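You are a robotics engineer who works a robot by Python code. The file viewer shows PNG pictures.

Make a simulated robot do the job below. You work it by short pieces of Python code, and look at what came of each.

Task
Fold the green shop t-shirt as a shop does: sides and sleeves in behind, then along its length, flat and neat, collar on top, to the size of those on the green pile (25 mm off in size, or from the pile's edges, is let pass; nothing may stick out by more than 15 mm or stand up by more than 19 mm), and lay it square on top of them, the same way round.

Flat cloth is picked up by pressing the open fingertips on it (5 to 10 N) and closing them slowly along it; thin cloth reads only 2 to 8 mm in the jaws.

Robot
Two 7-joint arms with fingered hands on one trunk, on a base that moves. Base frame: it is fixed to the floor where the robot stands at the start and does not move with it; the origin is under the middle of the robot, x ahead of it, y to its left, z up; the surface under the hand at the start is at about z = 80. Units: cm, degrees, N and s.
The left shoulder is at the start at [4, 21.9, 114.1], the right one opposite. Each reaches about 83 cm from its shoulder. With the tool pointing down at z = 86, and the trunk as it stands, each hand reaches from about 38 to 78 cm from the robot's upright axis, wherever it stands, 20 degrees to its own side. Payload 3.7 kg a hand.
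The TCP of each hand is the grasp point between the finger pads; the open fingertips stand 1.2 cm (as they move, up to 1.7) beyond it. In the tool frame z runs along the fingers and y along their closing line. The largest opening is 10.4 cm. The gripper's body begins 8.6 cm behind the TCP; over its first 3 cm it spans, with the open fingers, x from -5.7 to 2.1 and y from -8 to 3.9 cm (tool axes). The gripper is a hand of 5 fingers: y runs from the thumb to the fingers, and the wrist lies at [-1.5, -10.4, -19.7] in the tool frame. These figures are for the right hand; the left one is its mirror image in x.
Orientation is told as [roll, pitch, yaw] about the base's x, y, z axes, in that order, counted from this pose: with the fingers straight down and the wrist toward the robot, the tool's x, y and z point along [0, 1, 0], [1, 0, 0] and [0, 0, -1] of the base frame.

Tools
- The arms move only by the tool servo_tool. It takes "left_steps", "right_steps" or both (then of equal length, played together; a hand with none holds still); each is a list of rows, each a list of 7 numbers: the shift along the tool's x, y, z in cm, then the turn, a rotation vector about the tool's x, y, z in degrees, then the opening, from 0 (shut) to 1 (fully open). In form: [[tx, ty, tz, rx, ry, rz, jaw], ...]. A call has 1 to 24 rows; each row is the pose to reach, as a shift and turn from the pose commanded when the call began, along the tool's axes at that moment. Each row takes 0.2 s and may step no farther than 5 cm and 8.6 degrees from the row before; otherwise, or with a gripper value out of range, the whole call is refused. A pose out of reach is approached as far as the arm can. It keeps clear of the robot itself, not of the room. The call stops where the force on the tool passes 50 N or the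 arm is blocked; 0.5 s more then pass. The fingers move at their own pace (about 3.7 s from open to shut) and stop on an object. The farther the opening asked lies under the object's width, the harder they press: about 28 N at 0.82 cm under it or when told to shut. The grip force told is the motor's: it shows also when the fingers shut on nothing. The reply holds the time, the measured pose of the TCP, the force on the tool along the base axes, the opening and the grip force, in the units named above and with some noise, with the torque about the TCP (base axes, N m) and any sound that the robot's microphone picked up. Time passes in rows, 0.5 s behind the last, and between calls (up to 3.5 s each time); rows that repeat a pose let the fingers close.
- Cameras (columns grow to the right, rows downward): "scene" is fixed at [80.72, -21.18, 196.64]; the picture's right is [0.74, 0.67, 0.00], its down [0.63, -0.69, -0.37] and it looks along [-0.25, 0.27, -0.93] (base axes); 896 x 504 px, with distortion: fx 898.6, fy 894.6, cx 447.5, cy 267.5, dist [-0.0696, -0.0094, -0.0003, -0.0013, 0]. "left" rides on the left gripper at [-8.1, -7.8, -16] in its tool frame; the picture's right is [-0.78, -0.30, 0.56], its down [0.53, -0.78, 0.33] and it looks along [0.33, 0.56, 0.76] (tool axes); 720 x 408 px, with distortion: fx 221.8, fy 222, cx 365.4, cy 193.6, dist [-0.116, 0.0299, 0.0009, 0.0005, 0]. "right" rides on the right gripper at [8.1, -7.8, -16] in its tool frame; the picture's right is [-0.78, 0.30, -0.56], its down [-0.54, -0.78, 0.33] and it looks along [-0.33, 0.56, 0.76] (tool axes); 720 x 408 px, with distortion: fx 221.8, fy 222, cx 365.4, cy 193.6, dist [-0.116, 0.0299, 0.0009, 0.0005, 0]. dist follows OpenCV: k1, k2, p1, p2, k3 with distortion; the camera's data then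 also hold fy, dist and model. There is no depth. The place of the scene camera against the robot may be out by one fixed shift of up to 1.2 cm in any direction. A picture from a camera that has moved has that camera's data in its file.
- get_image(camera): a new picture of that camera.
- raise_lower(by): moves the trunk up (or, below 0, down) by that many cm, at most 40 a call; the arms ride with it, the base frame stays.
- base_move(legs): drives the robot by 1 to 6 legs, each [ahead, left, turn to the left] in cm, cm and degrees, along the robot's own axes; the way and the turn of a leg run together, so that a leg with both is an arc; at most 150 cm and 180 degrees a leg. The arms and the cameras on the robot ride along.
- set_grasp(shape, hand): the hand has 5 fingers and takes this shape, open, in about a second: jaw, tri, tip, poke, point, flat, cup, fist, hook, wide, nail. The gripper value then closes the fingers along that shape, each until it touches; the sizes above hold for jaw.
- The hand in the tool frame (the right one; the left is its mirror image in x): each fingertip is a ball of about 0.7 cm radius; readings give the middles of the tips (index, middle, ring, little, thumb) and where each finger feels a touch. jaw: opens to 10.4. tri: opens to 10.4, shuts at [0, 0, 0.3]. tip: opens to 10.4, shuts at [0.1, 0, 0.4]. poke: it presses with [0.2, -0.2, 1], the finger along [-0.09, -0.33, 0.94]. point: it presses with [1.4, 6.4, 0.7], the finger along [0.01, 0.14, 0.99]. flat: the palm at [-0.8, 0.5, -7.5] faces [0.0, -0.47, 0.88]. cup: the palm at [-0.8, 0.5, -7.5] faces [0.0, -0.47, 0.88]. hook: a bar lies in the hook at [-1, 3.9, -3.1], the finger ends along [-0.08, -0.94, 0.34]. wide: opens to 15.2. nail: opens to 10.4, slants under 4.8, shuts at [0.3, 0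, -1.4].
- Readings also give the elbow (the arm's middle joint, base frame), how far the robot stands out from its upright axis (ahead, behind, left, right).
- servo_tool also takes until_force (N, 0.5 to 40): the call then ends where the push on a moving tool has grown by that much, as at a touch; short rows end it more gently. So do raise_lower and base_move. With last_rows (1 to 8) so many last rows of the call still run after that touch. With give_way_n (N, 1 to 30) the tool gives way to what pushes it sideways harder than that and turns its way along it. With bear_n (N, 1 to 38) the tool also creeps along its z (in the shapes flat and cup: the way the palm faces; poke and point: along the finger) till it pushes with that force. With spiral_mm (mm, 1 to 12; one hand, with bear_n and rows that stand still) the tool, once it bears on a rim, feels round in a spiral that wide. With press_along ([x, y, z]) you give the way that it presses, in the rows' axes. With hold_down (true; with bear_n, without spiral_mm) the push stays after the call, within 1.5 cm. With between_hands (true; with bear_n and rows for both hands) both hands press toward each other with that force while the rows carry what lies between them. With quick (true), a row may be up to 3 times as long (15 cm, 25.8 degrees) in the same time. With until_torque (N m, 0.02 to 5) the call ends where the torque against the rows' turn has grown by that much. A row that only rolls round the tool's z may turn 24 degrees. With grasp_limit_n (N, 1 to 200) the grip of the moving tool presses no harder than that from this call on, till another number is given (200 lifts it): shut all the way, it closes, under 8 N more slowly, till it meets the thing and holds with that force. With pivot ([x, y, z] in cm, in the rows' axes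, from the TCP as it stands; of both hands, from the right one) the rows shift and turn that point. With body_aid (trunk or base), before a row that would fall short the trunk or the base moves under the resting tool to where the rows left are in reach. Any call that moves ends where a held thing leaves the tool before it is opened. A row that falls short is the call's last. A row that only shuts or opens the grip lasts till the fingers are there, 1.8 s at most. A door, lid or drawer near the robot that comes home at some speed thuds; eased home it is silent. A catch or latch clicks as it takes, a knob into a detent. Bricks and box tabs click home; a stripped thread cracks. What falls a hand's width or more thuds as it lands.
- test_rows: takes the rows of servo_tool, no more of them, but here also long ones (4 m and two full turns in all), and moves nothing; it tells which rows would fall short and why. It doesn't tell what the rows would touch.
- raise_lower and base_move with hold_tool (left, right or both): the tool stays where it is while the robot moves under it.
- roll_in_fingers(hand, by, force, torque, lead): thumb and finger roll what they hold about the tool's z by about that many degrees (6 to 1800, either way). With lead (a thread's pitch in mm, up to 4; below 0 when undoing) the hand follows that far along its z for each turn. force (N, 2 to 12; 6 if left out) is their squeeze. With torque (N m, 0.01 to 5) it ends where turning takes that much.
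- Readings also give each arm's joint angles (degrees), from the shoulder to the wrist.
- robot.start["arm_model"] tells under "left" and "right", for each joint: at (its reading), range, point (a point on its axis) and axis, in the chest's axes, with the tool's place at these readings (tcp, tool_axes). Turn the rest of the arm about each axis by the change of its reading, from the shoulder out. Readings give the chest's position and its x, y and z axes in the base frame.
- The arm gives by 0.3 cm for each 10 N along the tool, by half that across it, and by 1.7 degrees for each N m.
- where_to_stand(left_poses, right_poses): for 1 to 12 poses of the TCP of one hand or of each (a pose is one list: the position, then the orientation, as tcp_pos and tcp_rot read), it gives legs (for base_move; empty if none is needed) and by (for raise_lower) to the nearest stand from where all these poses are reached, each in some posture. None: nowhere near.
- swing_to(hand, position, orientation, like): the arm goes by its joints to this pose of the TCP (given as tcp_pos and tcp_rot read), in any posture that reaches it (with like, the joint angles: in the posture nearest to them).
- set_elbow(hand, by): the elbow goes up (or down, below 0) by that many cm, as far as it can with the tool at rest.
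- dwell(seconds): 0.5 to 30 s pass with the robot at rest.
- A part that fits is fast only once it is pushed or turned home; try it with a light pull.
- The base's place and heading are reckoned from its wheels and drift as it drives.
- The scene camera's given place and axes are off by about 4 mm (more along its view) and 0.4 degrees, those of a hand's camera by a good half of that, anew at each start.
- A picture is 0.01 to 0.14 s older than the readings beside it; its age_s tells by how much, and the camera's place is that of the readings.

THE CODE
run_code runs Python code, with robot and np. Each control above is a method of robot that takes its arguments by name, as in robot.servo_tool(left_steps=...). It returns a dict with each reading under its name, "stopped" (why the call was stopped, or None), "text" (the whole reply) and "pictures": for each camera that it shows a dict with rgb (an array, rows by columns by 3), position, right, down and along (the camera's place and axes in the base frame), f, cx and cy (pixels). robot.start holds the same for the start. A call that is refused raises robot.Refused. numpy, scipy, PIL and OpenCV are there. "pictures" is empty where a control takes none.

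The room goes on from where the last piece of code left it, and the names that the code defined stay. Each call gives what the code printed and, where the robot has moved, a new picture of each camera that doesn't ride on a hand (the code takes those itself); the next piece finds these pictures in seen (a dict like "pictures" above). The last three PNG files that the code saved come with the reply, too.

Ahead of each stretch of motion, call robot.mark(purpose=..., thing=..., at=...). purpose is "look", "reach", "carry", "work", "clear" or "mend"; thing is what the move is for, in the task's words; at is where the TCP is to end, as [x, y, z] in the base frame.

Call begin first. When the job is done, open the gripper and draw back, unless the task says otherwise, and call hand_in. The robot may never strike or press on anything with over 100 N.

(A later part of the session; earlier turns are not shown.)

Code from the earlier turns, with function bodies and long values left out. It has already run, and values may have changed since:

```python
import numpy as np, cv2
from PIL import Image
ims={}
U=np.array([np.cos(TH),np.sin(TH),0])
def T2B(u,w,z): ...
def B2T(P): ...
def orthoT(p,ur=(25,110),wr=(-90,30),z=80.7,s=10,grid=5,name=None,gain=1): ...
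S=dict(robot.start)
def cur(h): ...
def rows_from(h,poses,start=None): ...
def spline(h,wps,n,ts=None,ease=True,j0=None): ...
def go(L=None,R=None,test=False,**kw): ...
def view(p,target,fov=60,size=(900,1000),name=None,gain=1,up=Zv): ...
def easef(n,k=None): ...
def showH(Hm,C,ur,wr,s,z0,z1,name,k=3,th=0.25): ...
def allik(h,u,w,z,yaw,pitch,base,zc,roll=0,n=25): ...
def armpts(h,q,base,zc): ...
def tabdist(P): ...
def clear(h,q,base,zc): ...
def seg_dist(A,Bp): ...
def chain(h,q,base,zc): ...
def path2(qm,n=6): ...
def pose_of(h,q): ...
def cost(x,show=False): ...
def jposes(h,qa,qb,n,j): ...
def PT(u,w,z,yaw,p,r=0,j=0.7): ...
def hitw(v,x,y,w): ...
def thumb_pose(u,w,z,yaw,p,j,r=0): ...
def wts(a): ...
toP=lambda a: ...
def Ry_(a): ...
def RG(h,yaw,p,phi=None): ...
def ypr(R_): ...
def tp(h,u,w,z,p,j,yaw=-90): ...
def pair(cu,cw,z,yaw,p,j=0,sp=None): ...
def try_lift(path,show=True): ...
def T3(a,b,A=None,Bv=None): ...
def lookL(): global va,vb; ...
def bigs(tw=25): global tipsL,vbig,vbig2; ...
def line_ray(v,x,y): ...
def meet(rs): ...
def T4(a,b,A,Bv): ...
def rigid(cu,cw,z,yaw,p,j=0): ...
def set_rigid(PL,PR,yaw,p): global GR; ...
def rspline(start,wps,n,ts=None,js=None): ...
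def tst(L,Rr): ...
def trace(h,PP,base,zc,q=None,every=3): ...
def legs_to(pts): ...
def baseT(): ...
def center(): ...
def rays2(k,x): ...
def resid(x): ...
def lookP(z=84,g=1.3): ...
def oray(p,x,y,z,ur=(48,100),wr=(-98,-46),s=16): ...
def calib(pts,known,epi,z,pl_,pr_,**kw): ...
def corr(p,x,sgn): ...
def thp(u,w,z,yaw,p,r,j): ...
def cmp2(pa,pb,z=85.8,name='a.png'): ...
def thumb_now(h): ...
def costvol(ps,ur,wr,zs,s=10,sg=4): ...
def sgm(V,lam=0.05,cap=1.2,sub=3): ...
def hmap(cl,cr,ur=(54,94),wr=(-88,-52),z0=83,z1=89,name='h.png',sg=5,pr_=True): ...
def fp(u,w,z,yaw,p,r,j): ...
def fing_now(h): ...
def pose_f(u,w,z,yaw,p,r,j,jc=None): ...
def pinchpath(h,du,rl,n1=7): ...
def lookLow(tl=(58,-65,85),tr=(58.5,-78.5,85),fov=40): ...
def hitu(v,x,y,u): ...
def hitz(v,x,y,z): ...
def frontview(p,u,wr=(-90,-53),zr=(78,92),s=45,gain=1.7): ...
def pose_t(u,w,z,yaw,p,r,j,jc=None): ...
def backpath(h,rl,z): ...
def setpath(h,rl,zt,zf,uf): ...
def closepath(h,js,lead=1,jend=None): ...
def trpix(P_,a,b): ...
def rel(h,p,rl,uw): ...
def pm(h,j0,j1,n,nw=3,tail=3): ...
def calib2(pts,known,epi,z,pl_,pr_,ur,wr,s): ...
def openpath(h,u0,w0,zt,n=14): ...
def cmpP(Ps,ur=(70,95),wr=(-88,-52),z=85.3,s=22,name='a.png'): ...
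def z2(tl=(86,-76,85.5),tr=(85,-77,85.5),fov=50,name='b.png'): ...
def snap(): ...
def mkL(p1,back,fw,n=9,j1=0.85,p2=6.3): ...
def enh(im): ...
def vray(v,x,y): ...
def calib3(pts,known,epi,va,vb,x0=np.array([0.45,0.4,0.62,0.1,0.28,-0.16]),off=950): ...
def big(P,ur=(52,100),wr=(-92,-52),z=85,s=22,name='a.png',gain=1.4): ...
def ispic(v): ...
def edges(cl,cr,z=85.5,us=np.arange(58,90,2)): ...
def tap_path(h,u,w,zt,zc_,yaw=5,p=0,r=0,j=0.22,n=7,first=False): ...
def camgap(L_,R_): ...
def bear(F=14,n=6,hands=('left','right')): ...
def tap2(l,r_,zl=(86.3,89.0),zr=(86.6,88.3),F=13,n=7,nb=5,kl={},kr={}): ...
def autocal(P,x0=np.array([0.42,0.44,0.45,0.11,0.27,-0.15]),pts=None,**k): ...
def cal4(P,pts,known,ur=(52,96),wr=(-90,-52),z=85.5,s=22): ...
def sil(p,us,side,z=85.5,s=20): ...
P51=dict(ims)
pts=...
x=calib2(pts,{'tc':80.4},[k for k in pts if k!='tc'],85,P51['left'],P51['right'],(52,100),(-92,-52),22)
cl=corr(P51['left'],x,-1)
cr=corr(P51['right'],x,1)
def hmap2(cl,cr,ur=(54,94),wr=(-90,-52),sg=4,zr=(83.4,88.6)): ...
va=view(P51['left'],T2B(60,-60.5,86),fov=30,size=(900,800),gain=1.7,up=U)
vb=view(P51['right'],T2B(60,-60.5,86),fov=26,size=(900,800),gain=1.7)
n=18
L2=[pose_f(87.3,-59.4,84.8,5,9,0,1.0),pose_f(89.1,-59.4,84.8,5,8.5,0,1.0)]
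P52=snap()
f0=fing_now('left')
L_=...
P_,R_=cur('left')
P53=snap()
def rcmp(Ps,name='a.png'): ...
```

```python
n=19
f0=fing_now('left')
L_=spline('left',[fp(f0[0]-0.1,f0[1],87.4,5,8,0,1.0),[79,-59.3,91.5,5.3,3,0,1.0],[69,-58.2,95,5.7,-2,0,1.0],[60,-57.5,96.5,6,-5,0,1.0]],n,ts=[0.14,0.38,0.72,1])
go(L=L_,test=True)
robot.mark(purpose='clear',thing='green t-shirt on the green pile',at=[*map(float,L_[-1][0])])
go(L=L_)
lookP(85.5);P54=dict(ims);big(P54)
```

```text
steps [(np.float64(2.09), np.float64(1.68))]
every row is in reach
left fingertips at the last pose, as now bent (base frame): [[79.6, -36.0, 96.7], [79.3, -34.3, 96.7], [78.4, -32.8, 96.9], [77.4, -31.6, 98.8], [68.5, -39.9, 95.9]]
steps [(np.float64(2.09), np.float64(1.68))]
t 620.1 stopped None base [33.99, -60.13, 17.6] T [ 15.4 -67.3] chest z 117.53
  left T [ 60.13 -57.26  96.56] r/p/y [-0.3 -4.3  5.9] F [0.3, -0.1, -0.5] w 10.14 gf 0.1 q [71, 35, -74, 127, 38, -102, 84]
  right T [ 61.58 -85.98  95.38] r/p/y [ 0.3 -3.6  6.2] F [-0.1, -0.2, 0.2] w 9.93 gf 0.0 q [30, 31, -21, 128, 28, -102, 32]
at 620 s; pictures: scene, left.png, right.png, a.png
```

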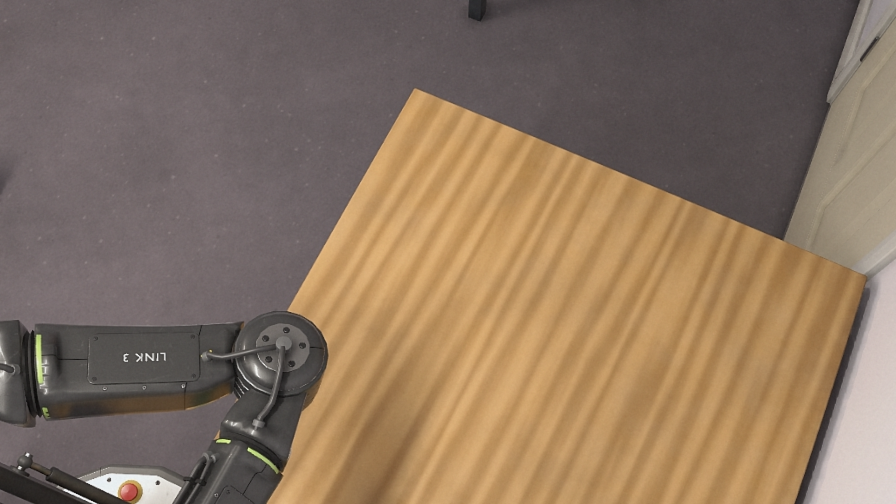

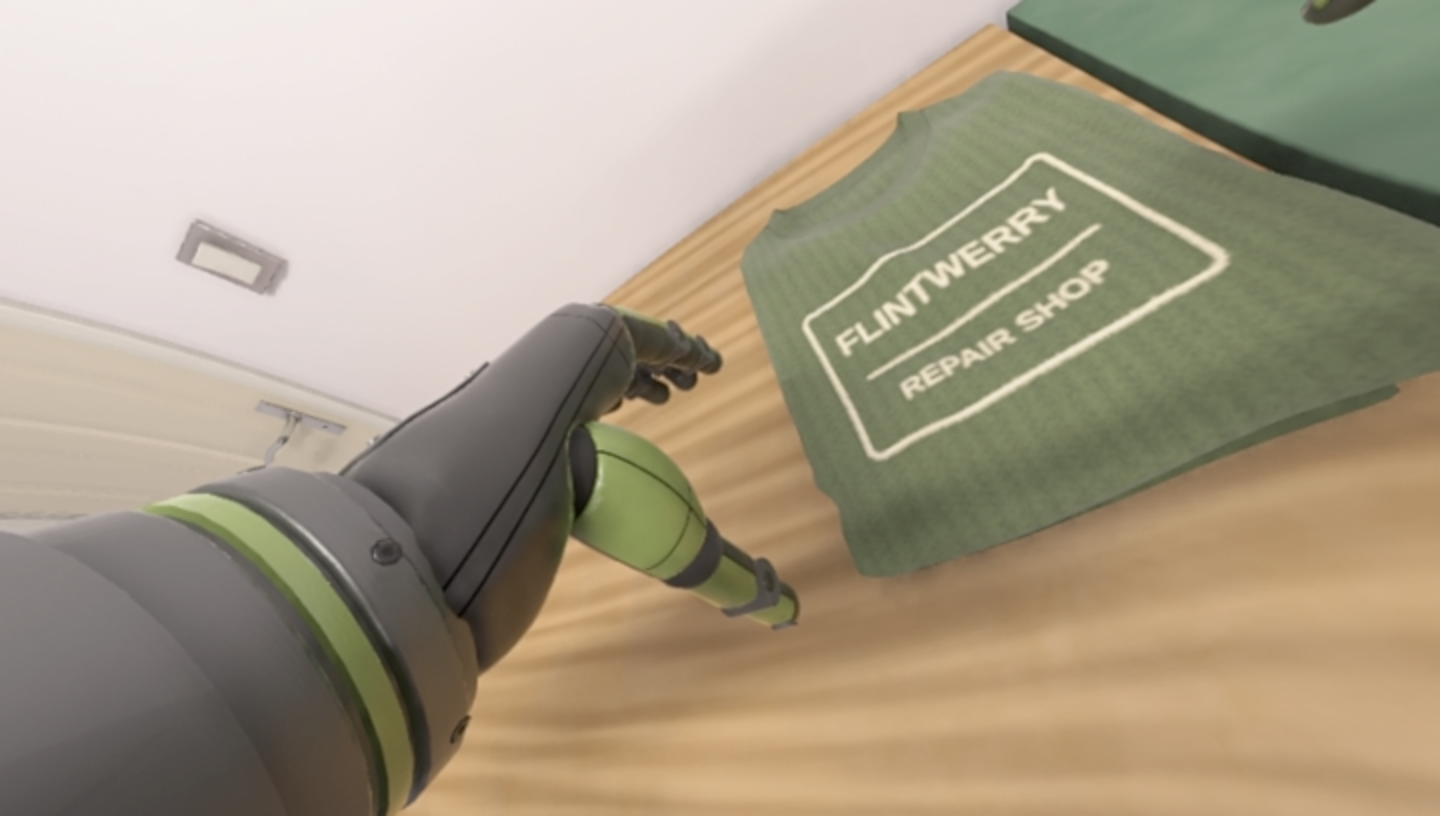

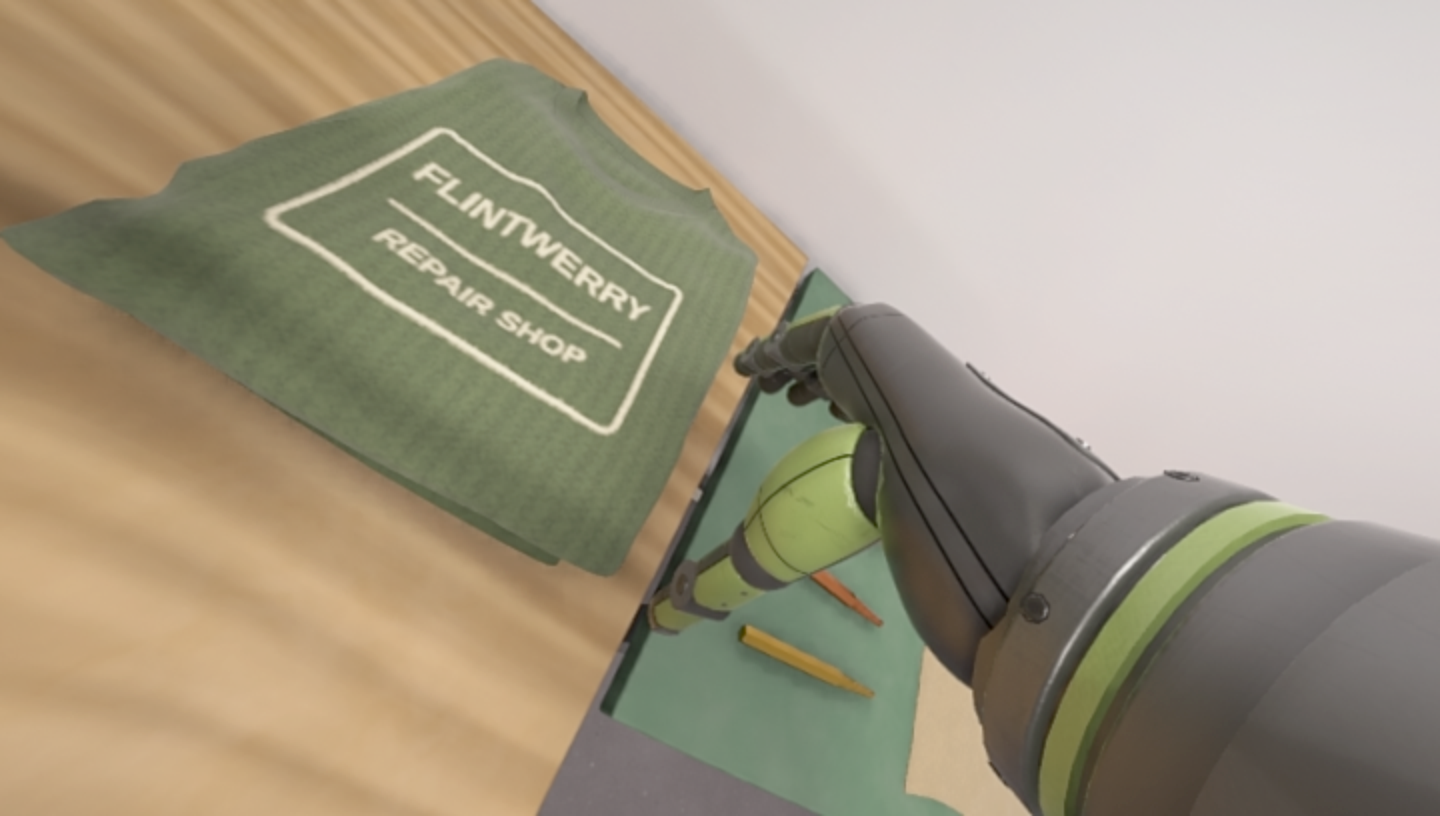

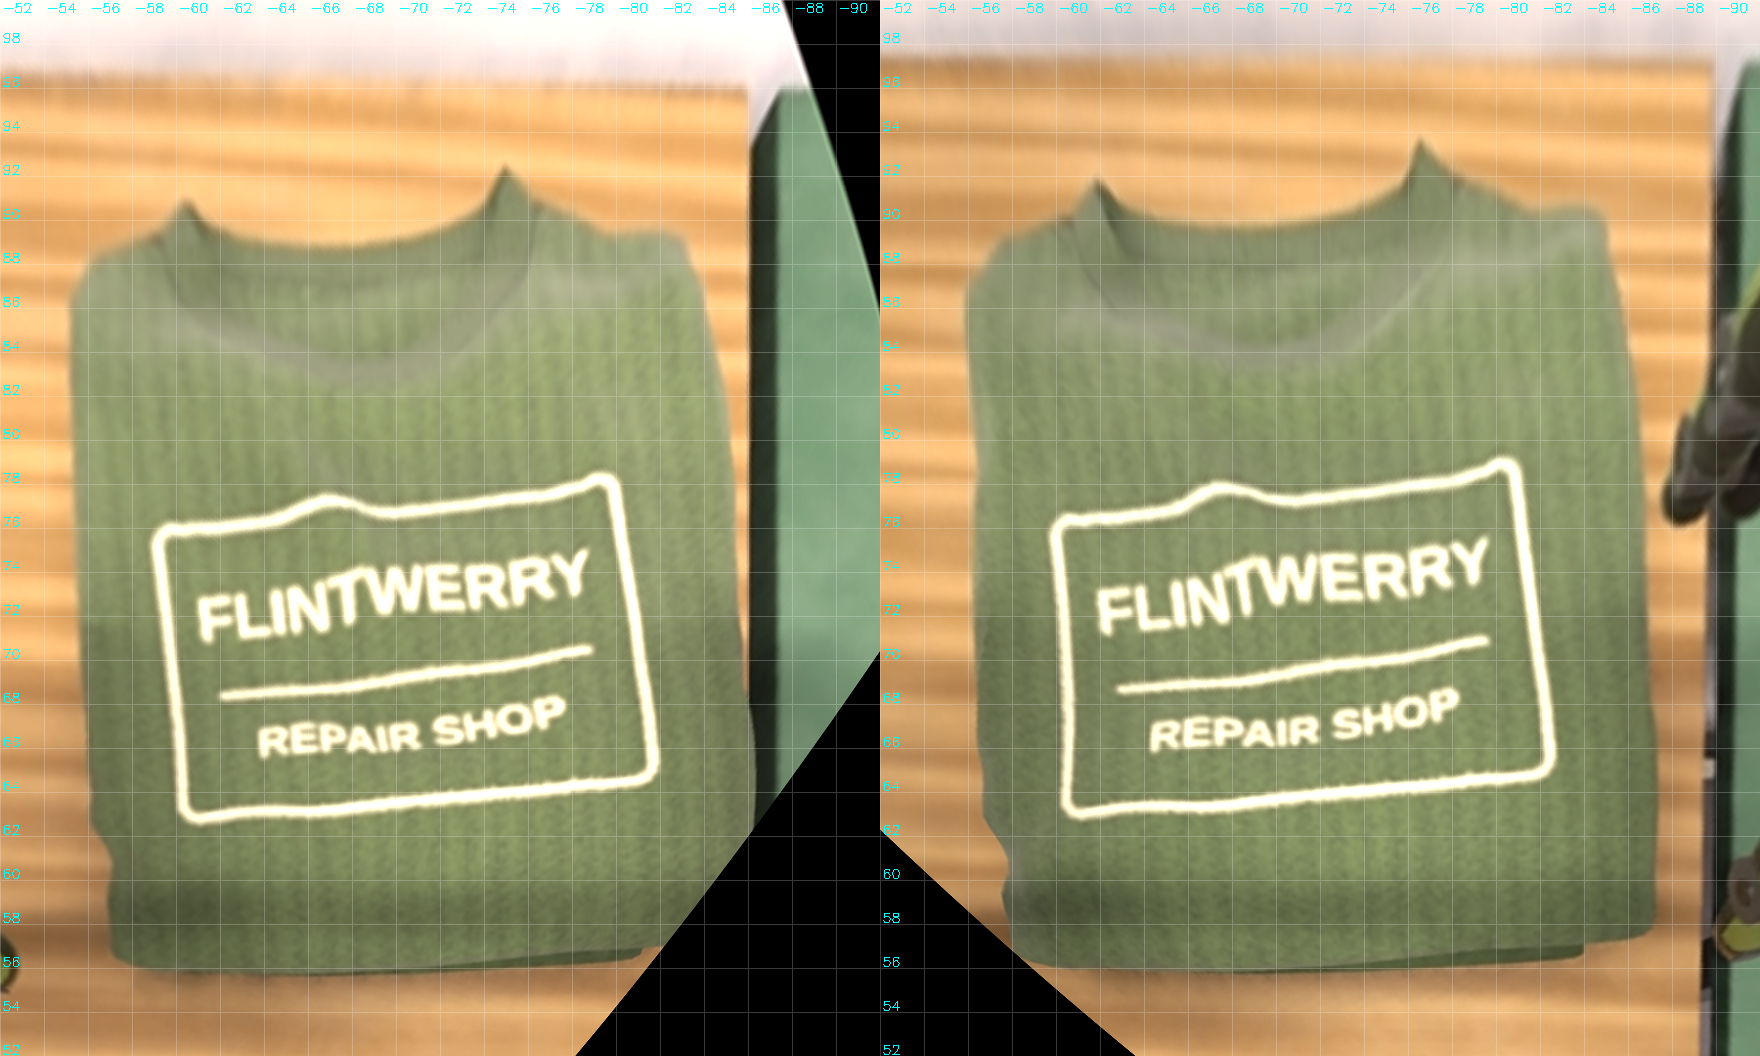

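```python
pts={'tc':((748,89),(1714,60)),'TL':((162,531),(1061,523)),'TR':((607,480),(1510,466)),'BL':((190,816),(1073,811)),'BR':((649,776),(1546,770)),'tipL':((185,200),(1096,178)),'tipR':((505,166),(1420,139)),'l1':((222,696),(1119,690)),'l2':((590,650),(1486,641))}
x=calib2(pts,{'tc':80.4},[k for k in pts if k!='tc'],85,P54['left'],P54['right'],(52,100),(-92,-52),22)
cl=corr(P54['left'],x,-1);cr=corr(P54['right'],x,1)
Hm,C=hmap2(cl,cr)
res=edges(cl,cr)
Image.fromarray(np.hstack([orthoT(q,(52,96),(-90,-52),z=85.8,s=24,grid=2,gain=1.5) for q in (cl,cr)])).save('a.png')
```

```text
[ 0.43  0.48  0.34  0.09  0.27 -0.15]
   tc [104.4 -90.8  80.4] 0.01
   TL [ 75.6 -60.1  85.5] 0.03
   TR [ 77.5 -79.9  86. ] 0.02
   BL [ 62.3 -61.5  86.7] 0.0
   BR [ 64.2 -81.5  86.3] 0.03
   tipL [ 92.  -61.   84.6] 0.03
   tipR [ 93.1 -75.9  85. ] 0.0
   l1 [ 68.1 -62.7  85.6] 0.01
   l2 [ 69.7 -78.9  86.3] 0.01
       -56   -58   -60   -62   -64   -66   -68   -70   -72   -74   -76   -78   -80   -82   -84   -86
  90  84.5  84.5  84.6  84.9  84.4  84.4  84.3  84.3  84.4  84.3  84.6  84.8  84.8  85.0  85.1  84.1
  88  85.0  85.0  84.5  84.7  84.3  84.3  84.3  84.4  84.4  84.4  85.2  85.2  85.1  85.7  85.5  85.4
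  86  85.6  85.4  84.9  84.9  84.3  84.5  84.5  84.5  84.6     .  85.3  85.8  85.9  86.4  86.1  85.2
  84  85.9  85.8  85.7  85.7  85.6  85.2  84.9  84.8  85.1  85.7  85.9  86.1  86.2  86.4  86.3  85.2
  82  85.6  86.1  85.9  86.1  86.3  86.2  85.9  85.8  85.8  85.8  85.9  86.0  86.0  86.2  86.4     .
  80  85.3  85.9  85.8  85.7  86.3  86.2  85.8  85.7  85.6  85.5  85.6  85.8  86.2  86.2  86.4     .
  78  85.1  85.8  85.6  85.5  85.8  86.2  85.7  85.5  85.4  85.5  85.5  85.8  86.2  86.2  86.3  85.2
  76  85.6  85.8  85.6  85.5  85.4  85.7  86.1  85.7  85.7  85.7  85.8  85.8  86.2  86.2  86.2  85.6
  74  85.6  85.9  85.6  85.5  85.4  85.6  86.1  86.2  86.1  85.9  85.9  86.0  86.2  86.2  86.2  85.7
  72  85.8  86.0  85.6  85.5  85.4  85.4  85.7  86.2  86.2  85.9  85.9  86.1  86.3  86.3  86.3  85.7
  70  85.8  86.1  85.8  85.5  85.4  85.4  85.3  85.8  85.9  85.9  86.0  86.3  86.3  86.3  86.3  85.7
  68  85.8  86.3  85.9  85.8  85.5  85.5  85.5  85.5  85.7  85.7  86.1  86.3  86.3  86.3  86.4  83.5
  66  86.1  86.4  86.3  86.2  86.0  86.0  85.8  85.5  85.6  85.8  86.2  86.4  86.3  86.3  86.4  88.4
  64  85.9  86.3  86.6  86.5  86.3  86.2  86.0  86.1  86.1  86.2  86.3  86.3  86.3  86.3  86.4  87.8
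  63  85.9  86.3  86.7  86.7  86.5  86.3  86.0  86.2  86.2  86.2  86.2  86.2  86.2  86.3  86.4     .
  62  85.9  86.3  86.8  86.7  86.7  86.3  85.9  85.9  85.8  85.7  85.8  86.0  86.0  86.3  86.4     .
  61  85.2  85.7  86.9  87.1  86.9  86.3  85.6  85.5  85.5  85.5  85.7  86.1  86.1  86.2  86.3     .
  60  85.1  85.6  87.0  87.1  86.8  86.1  85.5  85.3  85.2  85.4  85.7  86.1  86.1  86.2     .     .
  59  85.3  85.7  86.8  86.7  86.5  86.0  85.4  85.2  85.1  85.3  85.7  86.0  86.1  86.1     .     .
  58     .     .  86.5  86.0  86.0  85.8  85.4  85.2  85.2  85.3  85.6  85.9  86.0  85.8     .     .
  57     .     .  86.1  85.7  85.7  85.5  85.4  85.2  85.1  85.3  85.4  85.7  85.4  83.5     .     .
pct [85.2 85.5 86.  86.4 87.  87.2]
 58  L  -57.7  -57.7 ->  -57.7 z 85.5 | R    nan  -86.3 ->    nan z  nan | width   nan
 60  L  -57.8  -57.8 ->  -57.8 z 85.6 | R    nan  -86.3 ->    nan z  nan | width   nan
 62  L  -57.2  -57.0 ->  -57.4 z 86.0 | R    nan  -86.5 ->    nan z  nan | width   nan
 64  L  -57.0  -56.6 ->  -57.1 z 86.1 | R    nan  -86.5 ->    nan z  nan | width   nan
 66  L  -56.8  -56.4 ->  -57.1 z 86.2 | R    nan  -86.4 ->    nan z  nan | width   nan
 68  L  -56.6  -56.4 ->  -56.9 z 86.1 | R    nan  -86.0 ->    nan z  nan | width   nan
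 70  L  -56.5  -56.3 ->  -56.6 z 85.9 | R  -86.2  -86.0 ->  -85.9 z 85.9 | width  29.2
 72  L  -56.5  -56.2 ->  -56.6 z 86.0 | R  -86.0  -85.9 ->  -85.8 z 85.8 | width  29.2
 74  L  -56.4  -56.2 ->  -56.5 z 85.8 | R  -86.0  -85.8 ->  -85.7 z 85.9 | width  29.2
 76  L  -56.3  -56.2 ->  -56.3 z 85.6 | R  -86.0  -85.8 ->  -85.7 z 85.8 | width  29.4
 78  L  -56.2  -56.4 ->  -56.1 z 85.2 | R  -85.9  -85.7 ->  -85.5 z 86.0 | width  29.4
 80  L  -56.2  -56.2 ->  -56.2 z 85.5 | R  -85.7  -85.5 ->  -85.4 z 85.9 | width  29.2
 82  L  -56.1  -56.0 ->  -56.2 z 85.7 | R  -85.5  -85.2 ->  -85.0 z 86.1 | width  28.8
 84  L  -56.1  -55.9 ->  -56.4 z 86.1 | R  -85.0  -84.8 ->  -84.7 z 86.0 | width  28.3
 86  L  -56.2  -56.2 ->  -56.3 z 85.6 | R  -84.6  -84.3 ->  -84.2 z 86.0 | width  27.9
 88  L  -58.0  -58.2 ->  -57.8 z 84.9 | R  -83.9  -83.9 ->  -83.9 z 85.5 | width  26.1
at 620 s; pictures: h.png, a.png
```

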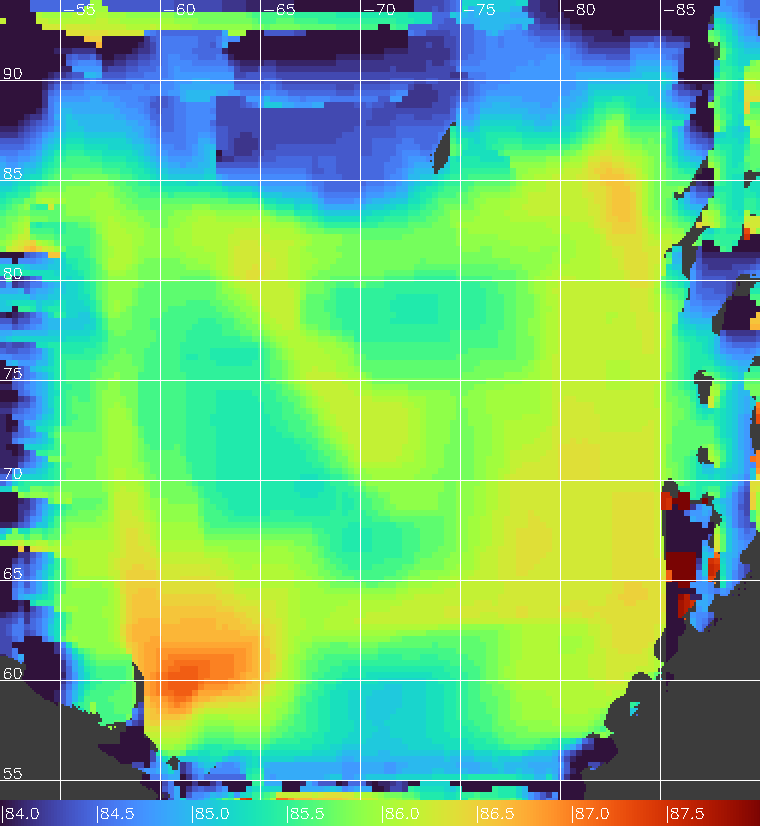

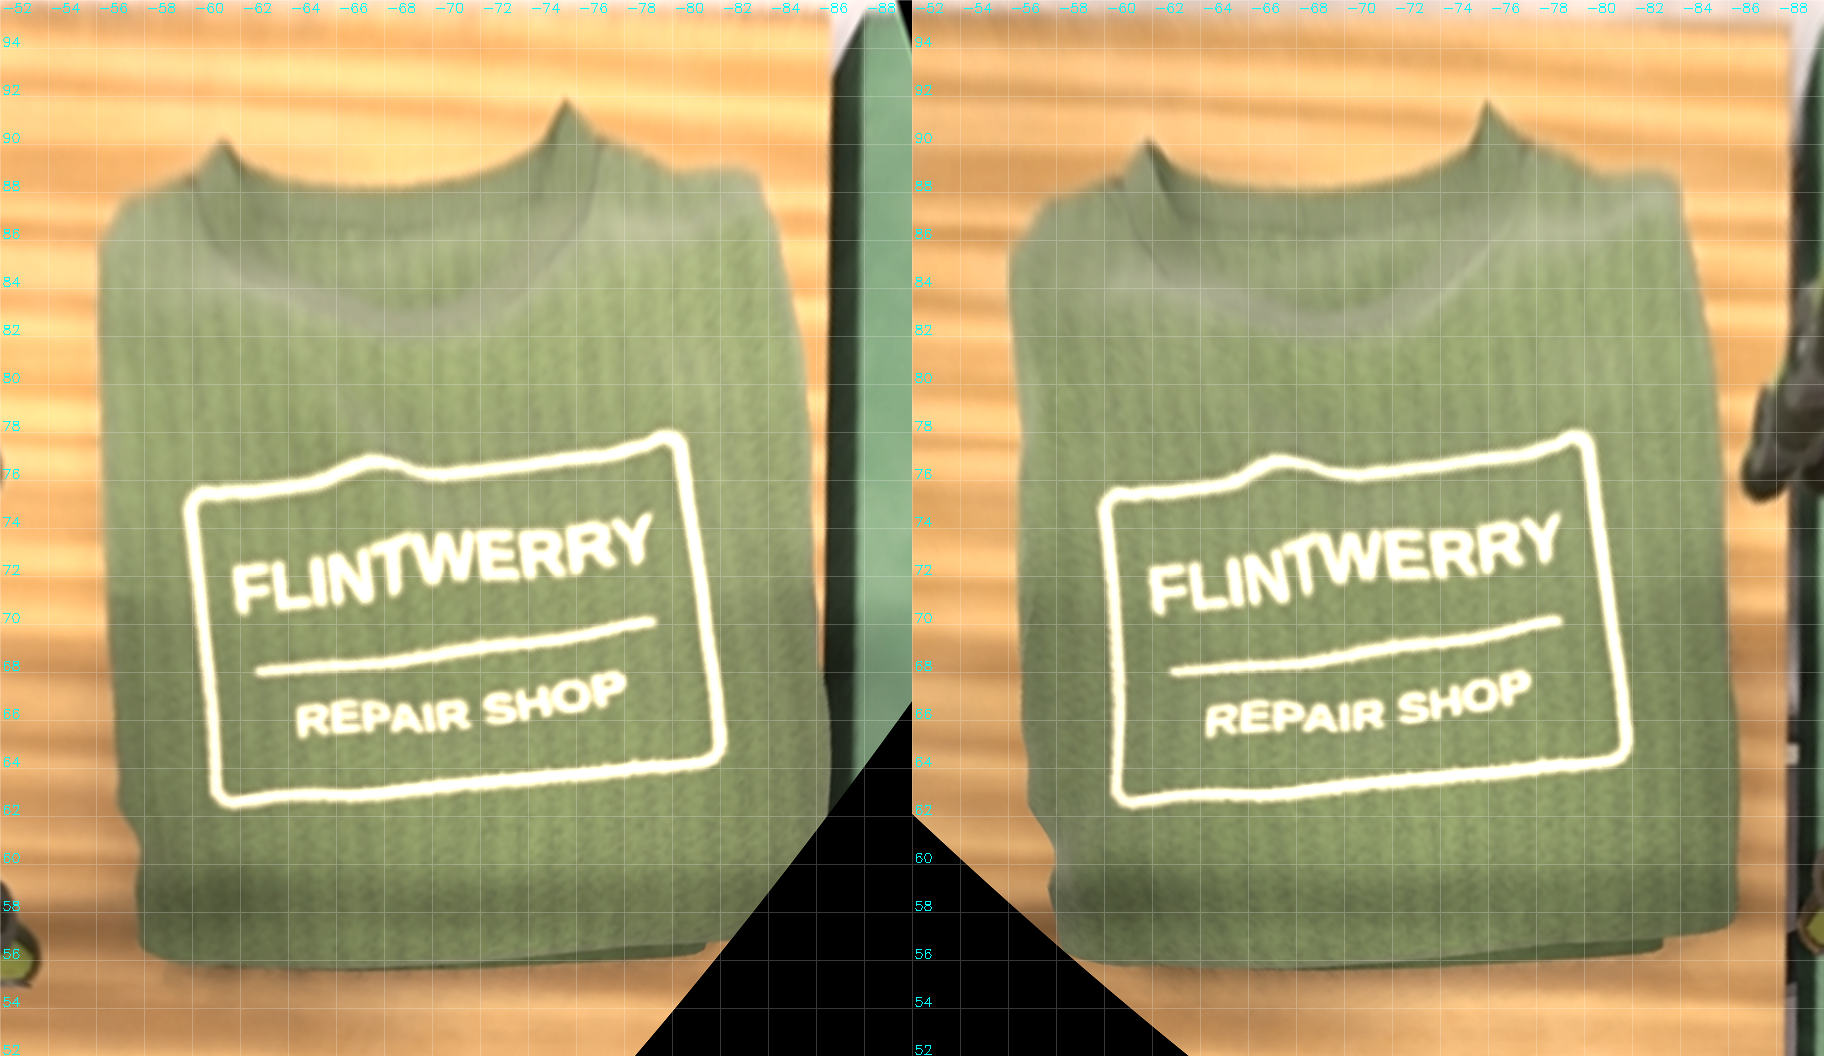

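```python
n=14
L_=spline('left',[fp(61.2,-61.8,92.5,11,-2,-5,0.7),fp(60.6,-63.1,89.3,15,0,-7,0.6),fp(60.6,-63.1,87.4,15,0,-7,0.6)],n,ts=[0.42,0.75,1])
L2=[pose_f(60.6,-63.1,85.2,15,0,-7,0.6)]
print(robot.test_rows(left_steps=rows_from('left',L_+L2))['text'][:200])
print(camgap(L_,[(cur('right')[0],cur('right')[1],1)]*n))
robot.mark(purpose='work',thing='old crease by the fold of the green t-shirt, pressed flat',at=[*map(float,L2[-1][0])])
go(L=L_)
P_,R_=cur('left')
for t in S['left_fingertips']: print(B2T(P_+R_@np.array(t)).round(2))
P55=snap();z2(tl=(60.5,-62,86.5),tr=(60.5,-62,86.5),fov=34)
```

```text
every row is in reach
left fingertips at the last pose, as now bent (base frame): [[78.1, -42.6, 85.3], [77.4, -41.0, 85.0], [76.5, -39.6, 85.1], [75.3, -38.3, 86.9], [67.8, -48.2, 85.3]]
8.1
steps [(np.float64(1.71), np.float64(1.75))]
t 623.1 stopped None base [33.99, -60.13, 17.6] T [ 15.4 -67.3] chest z 117.51
  left T [ 56.9  -64.02  87.76] r/p/y [-6.8 -0.1 15.1] F [0.1, -0.4, -0.3] w 6.37 gf 0.1 q [61, 24, -82, 122, 26, -103, 102]
  right T [ 61.59 -86.01  95.38] r/p/y [ 0.3 -3.6  6.2] F [-0.1, -0.1, 0.1] w 9.93 gf 0.0 q [30, 31, -21, 128, 28, -102, 32]
[ 60.7  -63.64  87.42]
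[ 60.3  -62.01  87.2 ]
[ 59.98 -60.46  87.4 ]
[ 59.69 -58.85  88.52]
[ 53.21 -65.09  87.48]
at 623 s; pictures: scene, b.png
```

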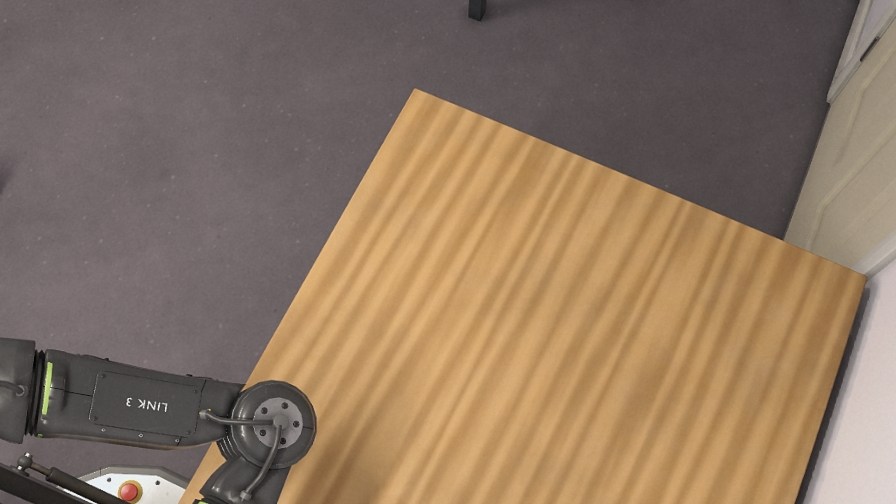

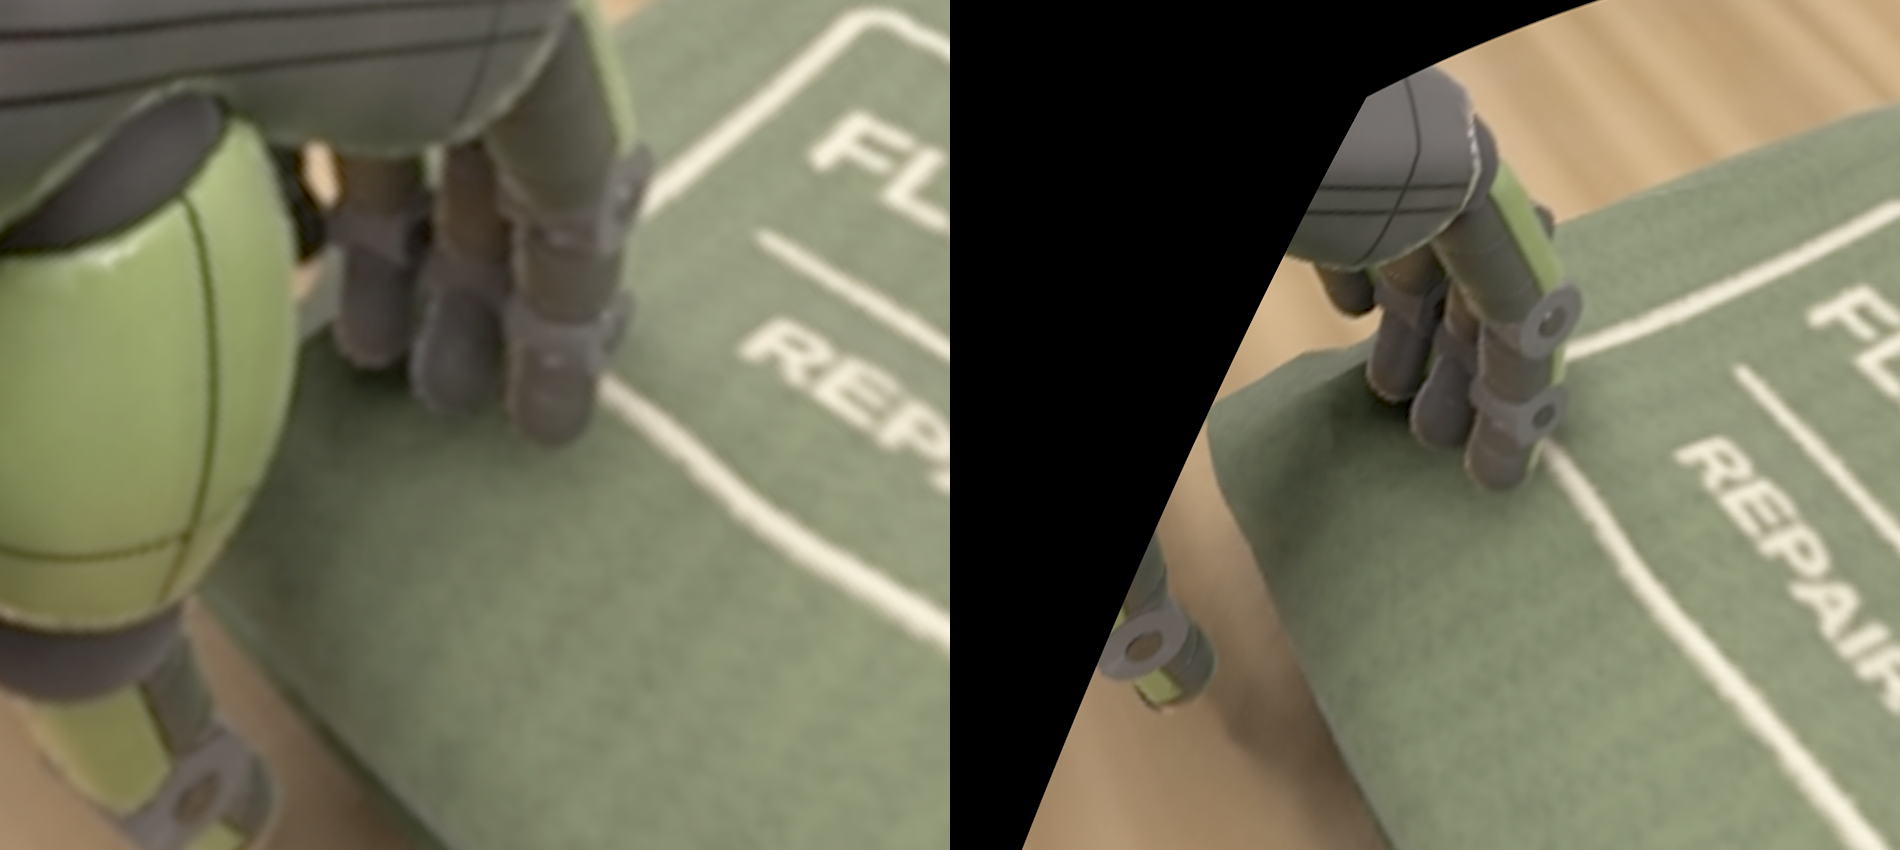

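```python
f0=fing_now('left');P_,R_=cur('left')
L_=[pose_f(f0[0]+du,f0[1],f0[2]-dz,15,0,-7,0.6) for du,dz in((0.05,0.35),(0.15,0.75),(0.2,1.0))];L_+= [L_[-1]]*11
r=go(L=L_,bear_n=20,press_along=[*map(float,R_.T@np.array([0,0,-1.]))])
P_,R_=cur('left')
for t in S['left_fingertips']: print(B2T(P_+R_@np.array(t)).round(2))
P56=snap();z2(tl=(60.5,-62,86),tr=(60.5,-62,86),fov=34);rcmp([P54,P56])
```

```text
steps [(np.float64(0.41), np.float64(0.25))]
t 626.3 stopped None base [33.99, -60.13, 17.6] T [ 15.4 -67.3] chest z 117.53
  left T [ 57.19 -64.07  85.56] r/p/y [-7.1 -2.  15. ] F [-4.9, -0.5, 20.1] w 6.58 gf 0.1 q [58, 24, -84, 120, 21, -100, 102]
  right T [ 61.4  -86.    95.47] r/p/y [ 0.3 -3.7  6.2] F [-0.2, -0.5, 0.2] w 9.93 gf 0.0 q [30, 31, -21, 128, 28, -102, 32]
[ 61.16 -63.72  85.28]
[ 60.61 -62.06  85.12]
[ 60.3  -60.5   85.33]
[ 59.96 -58.9   86.43]
[ 53.51 -65.13  85.15]
at 626 s; pictures: scene, b.png, a.png
```

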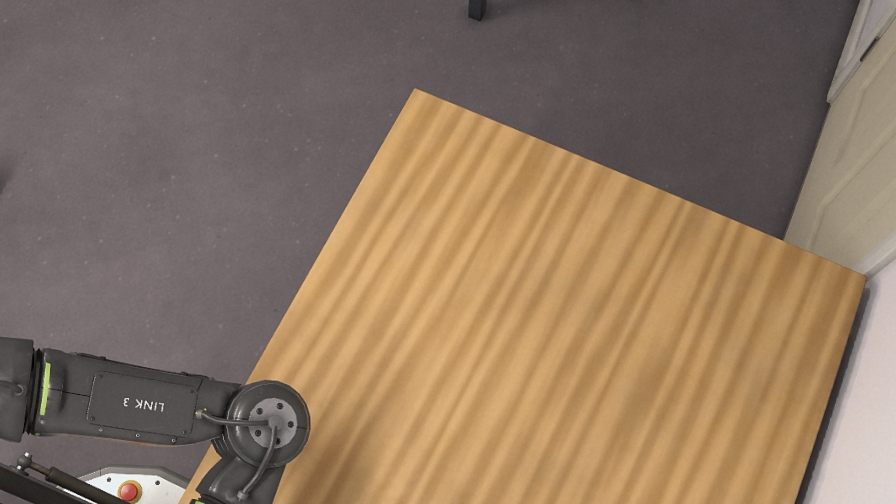

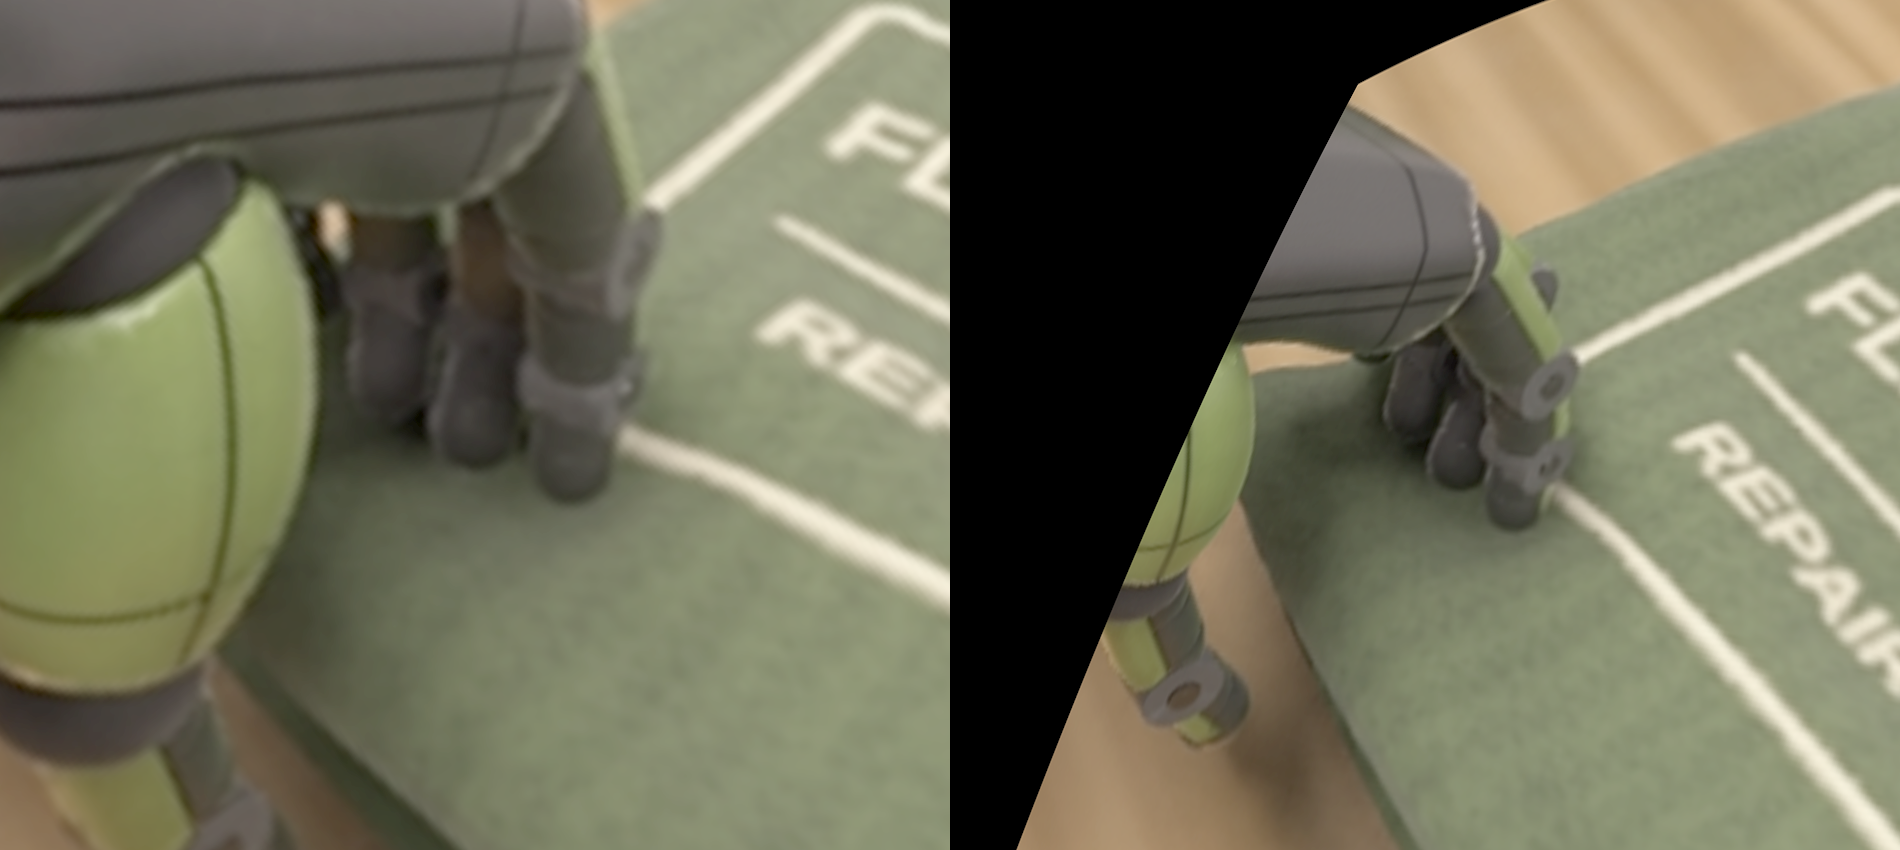

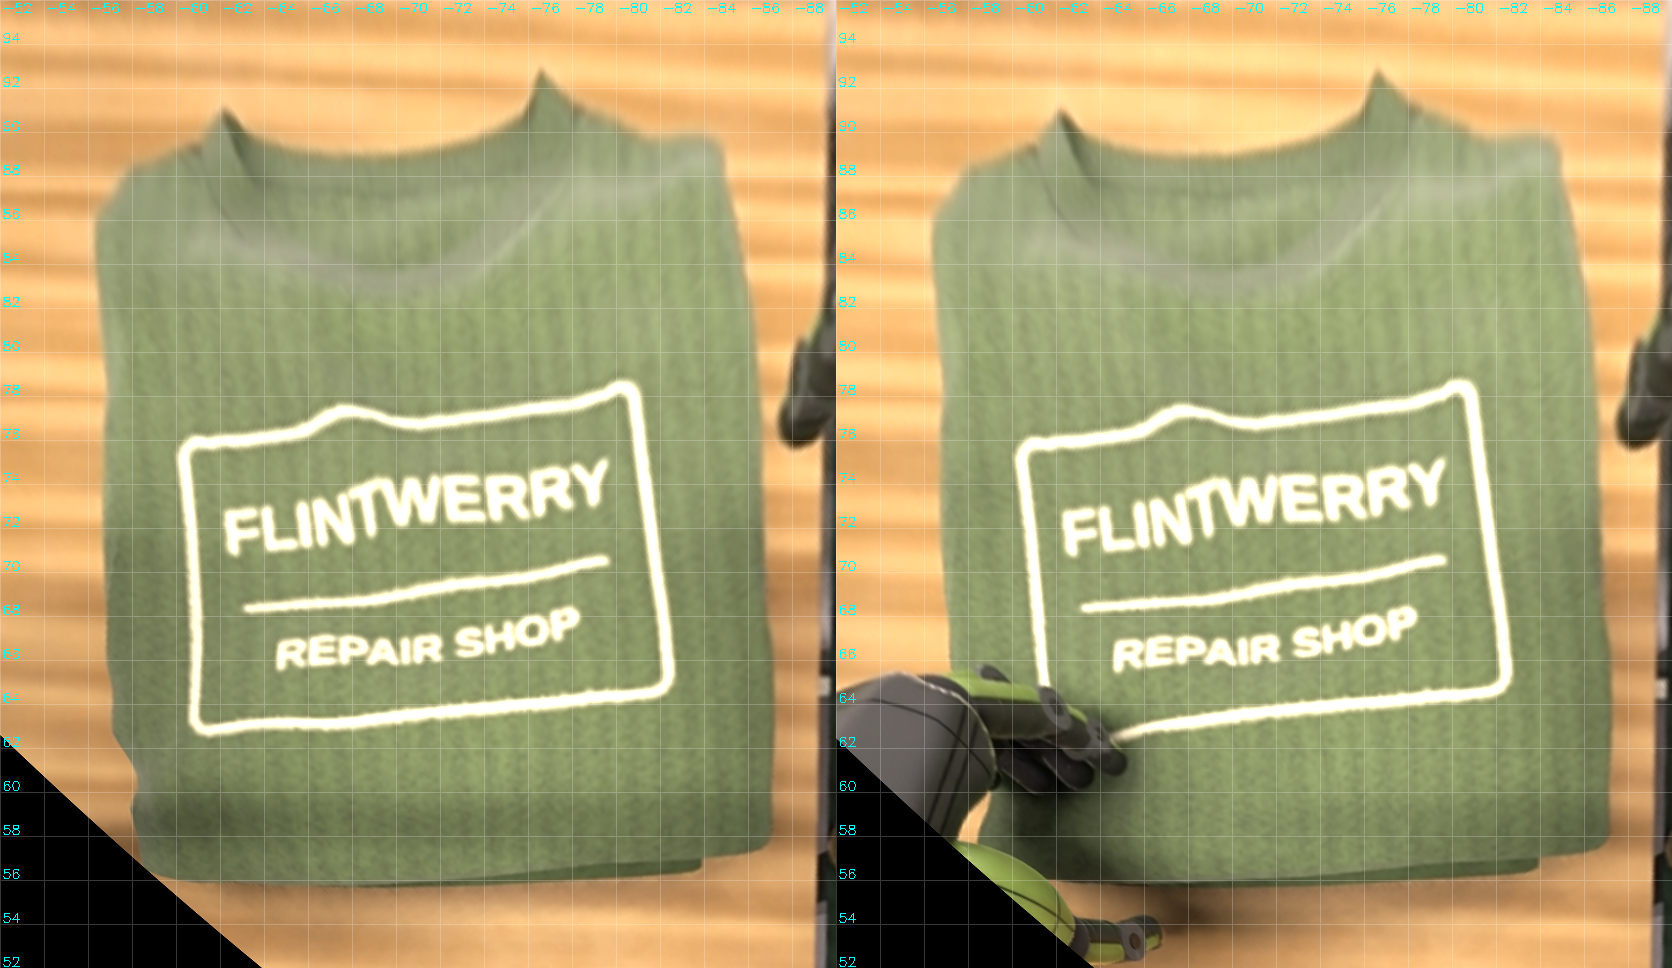

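```python
n=13
g=fing_now('left')
L_=spline('left',[fp(g[0],g[1],87.3,15,-0.5,-7,0.6),fp(g[0]+0.1,g[1]+0.1,89.8,14.5,-0.5,-6.5,0.62),[60,-57.5,97,6,-5,0,1.0]],n,ts=[0.25,0.47,1])
go(L=L_,test=True)
robot.mark(purpose='clear',thing='green t-shirt on the green pile',at=[*map(float,L_[-1][0])])
go(L=L_)
lookP(85.5);P57=dict(ims);big(P57)
```

```text
steps [(np.float64(2.12), np.float64(2.6))]
every row is in reach
left fingertips at the last pose, as now bent (base frame): [[78.1, -36.8, 95.5], [77.3, -35.2, 95.6], [76.7, -33.6, 96.0], [76.3, -32.3, 97.2], [70.6, -39.2, 95.3]]
steps [(np.float64(2.12), np.float64(2.6))]
t 629.5 stopped None base [33.99, -60.13, 17.6] T [ 15.4 -67.3] chest z 117.63
  left T [ 60.31 -57.39  95.79] r/p/y [-0.5 -2.8  6. ] F [0.1, -0.7, -0.5] w 10.19 gf 0.1 q [70, 35, -74, 125, 38, -101, 83]
  right T [ 61.58 -85.96  95.39] r/p/y [ 0.3 -3.6  6.2] F [-0.1, -0.3, 0.1] w 9.93 gf 0.0 q [30, 31, -21, 128, 28, -102, 32]
at 630 s; pictures: scene, left.png, right.png, a.png
```

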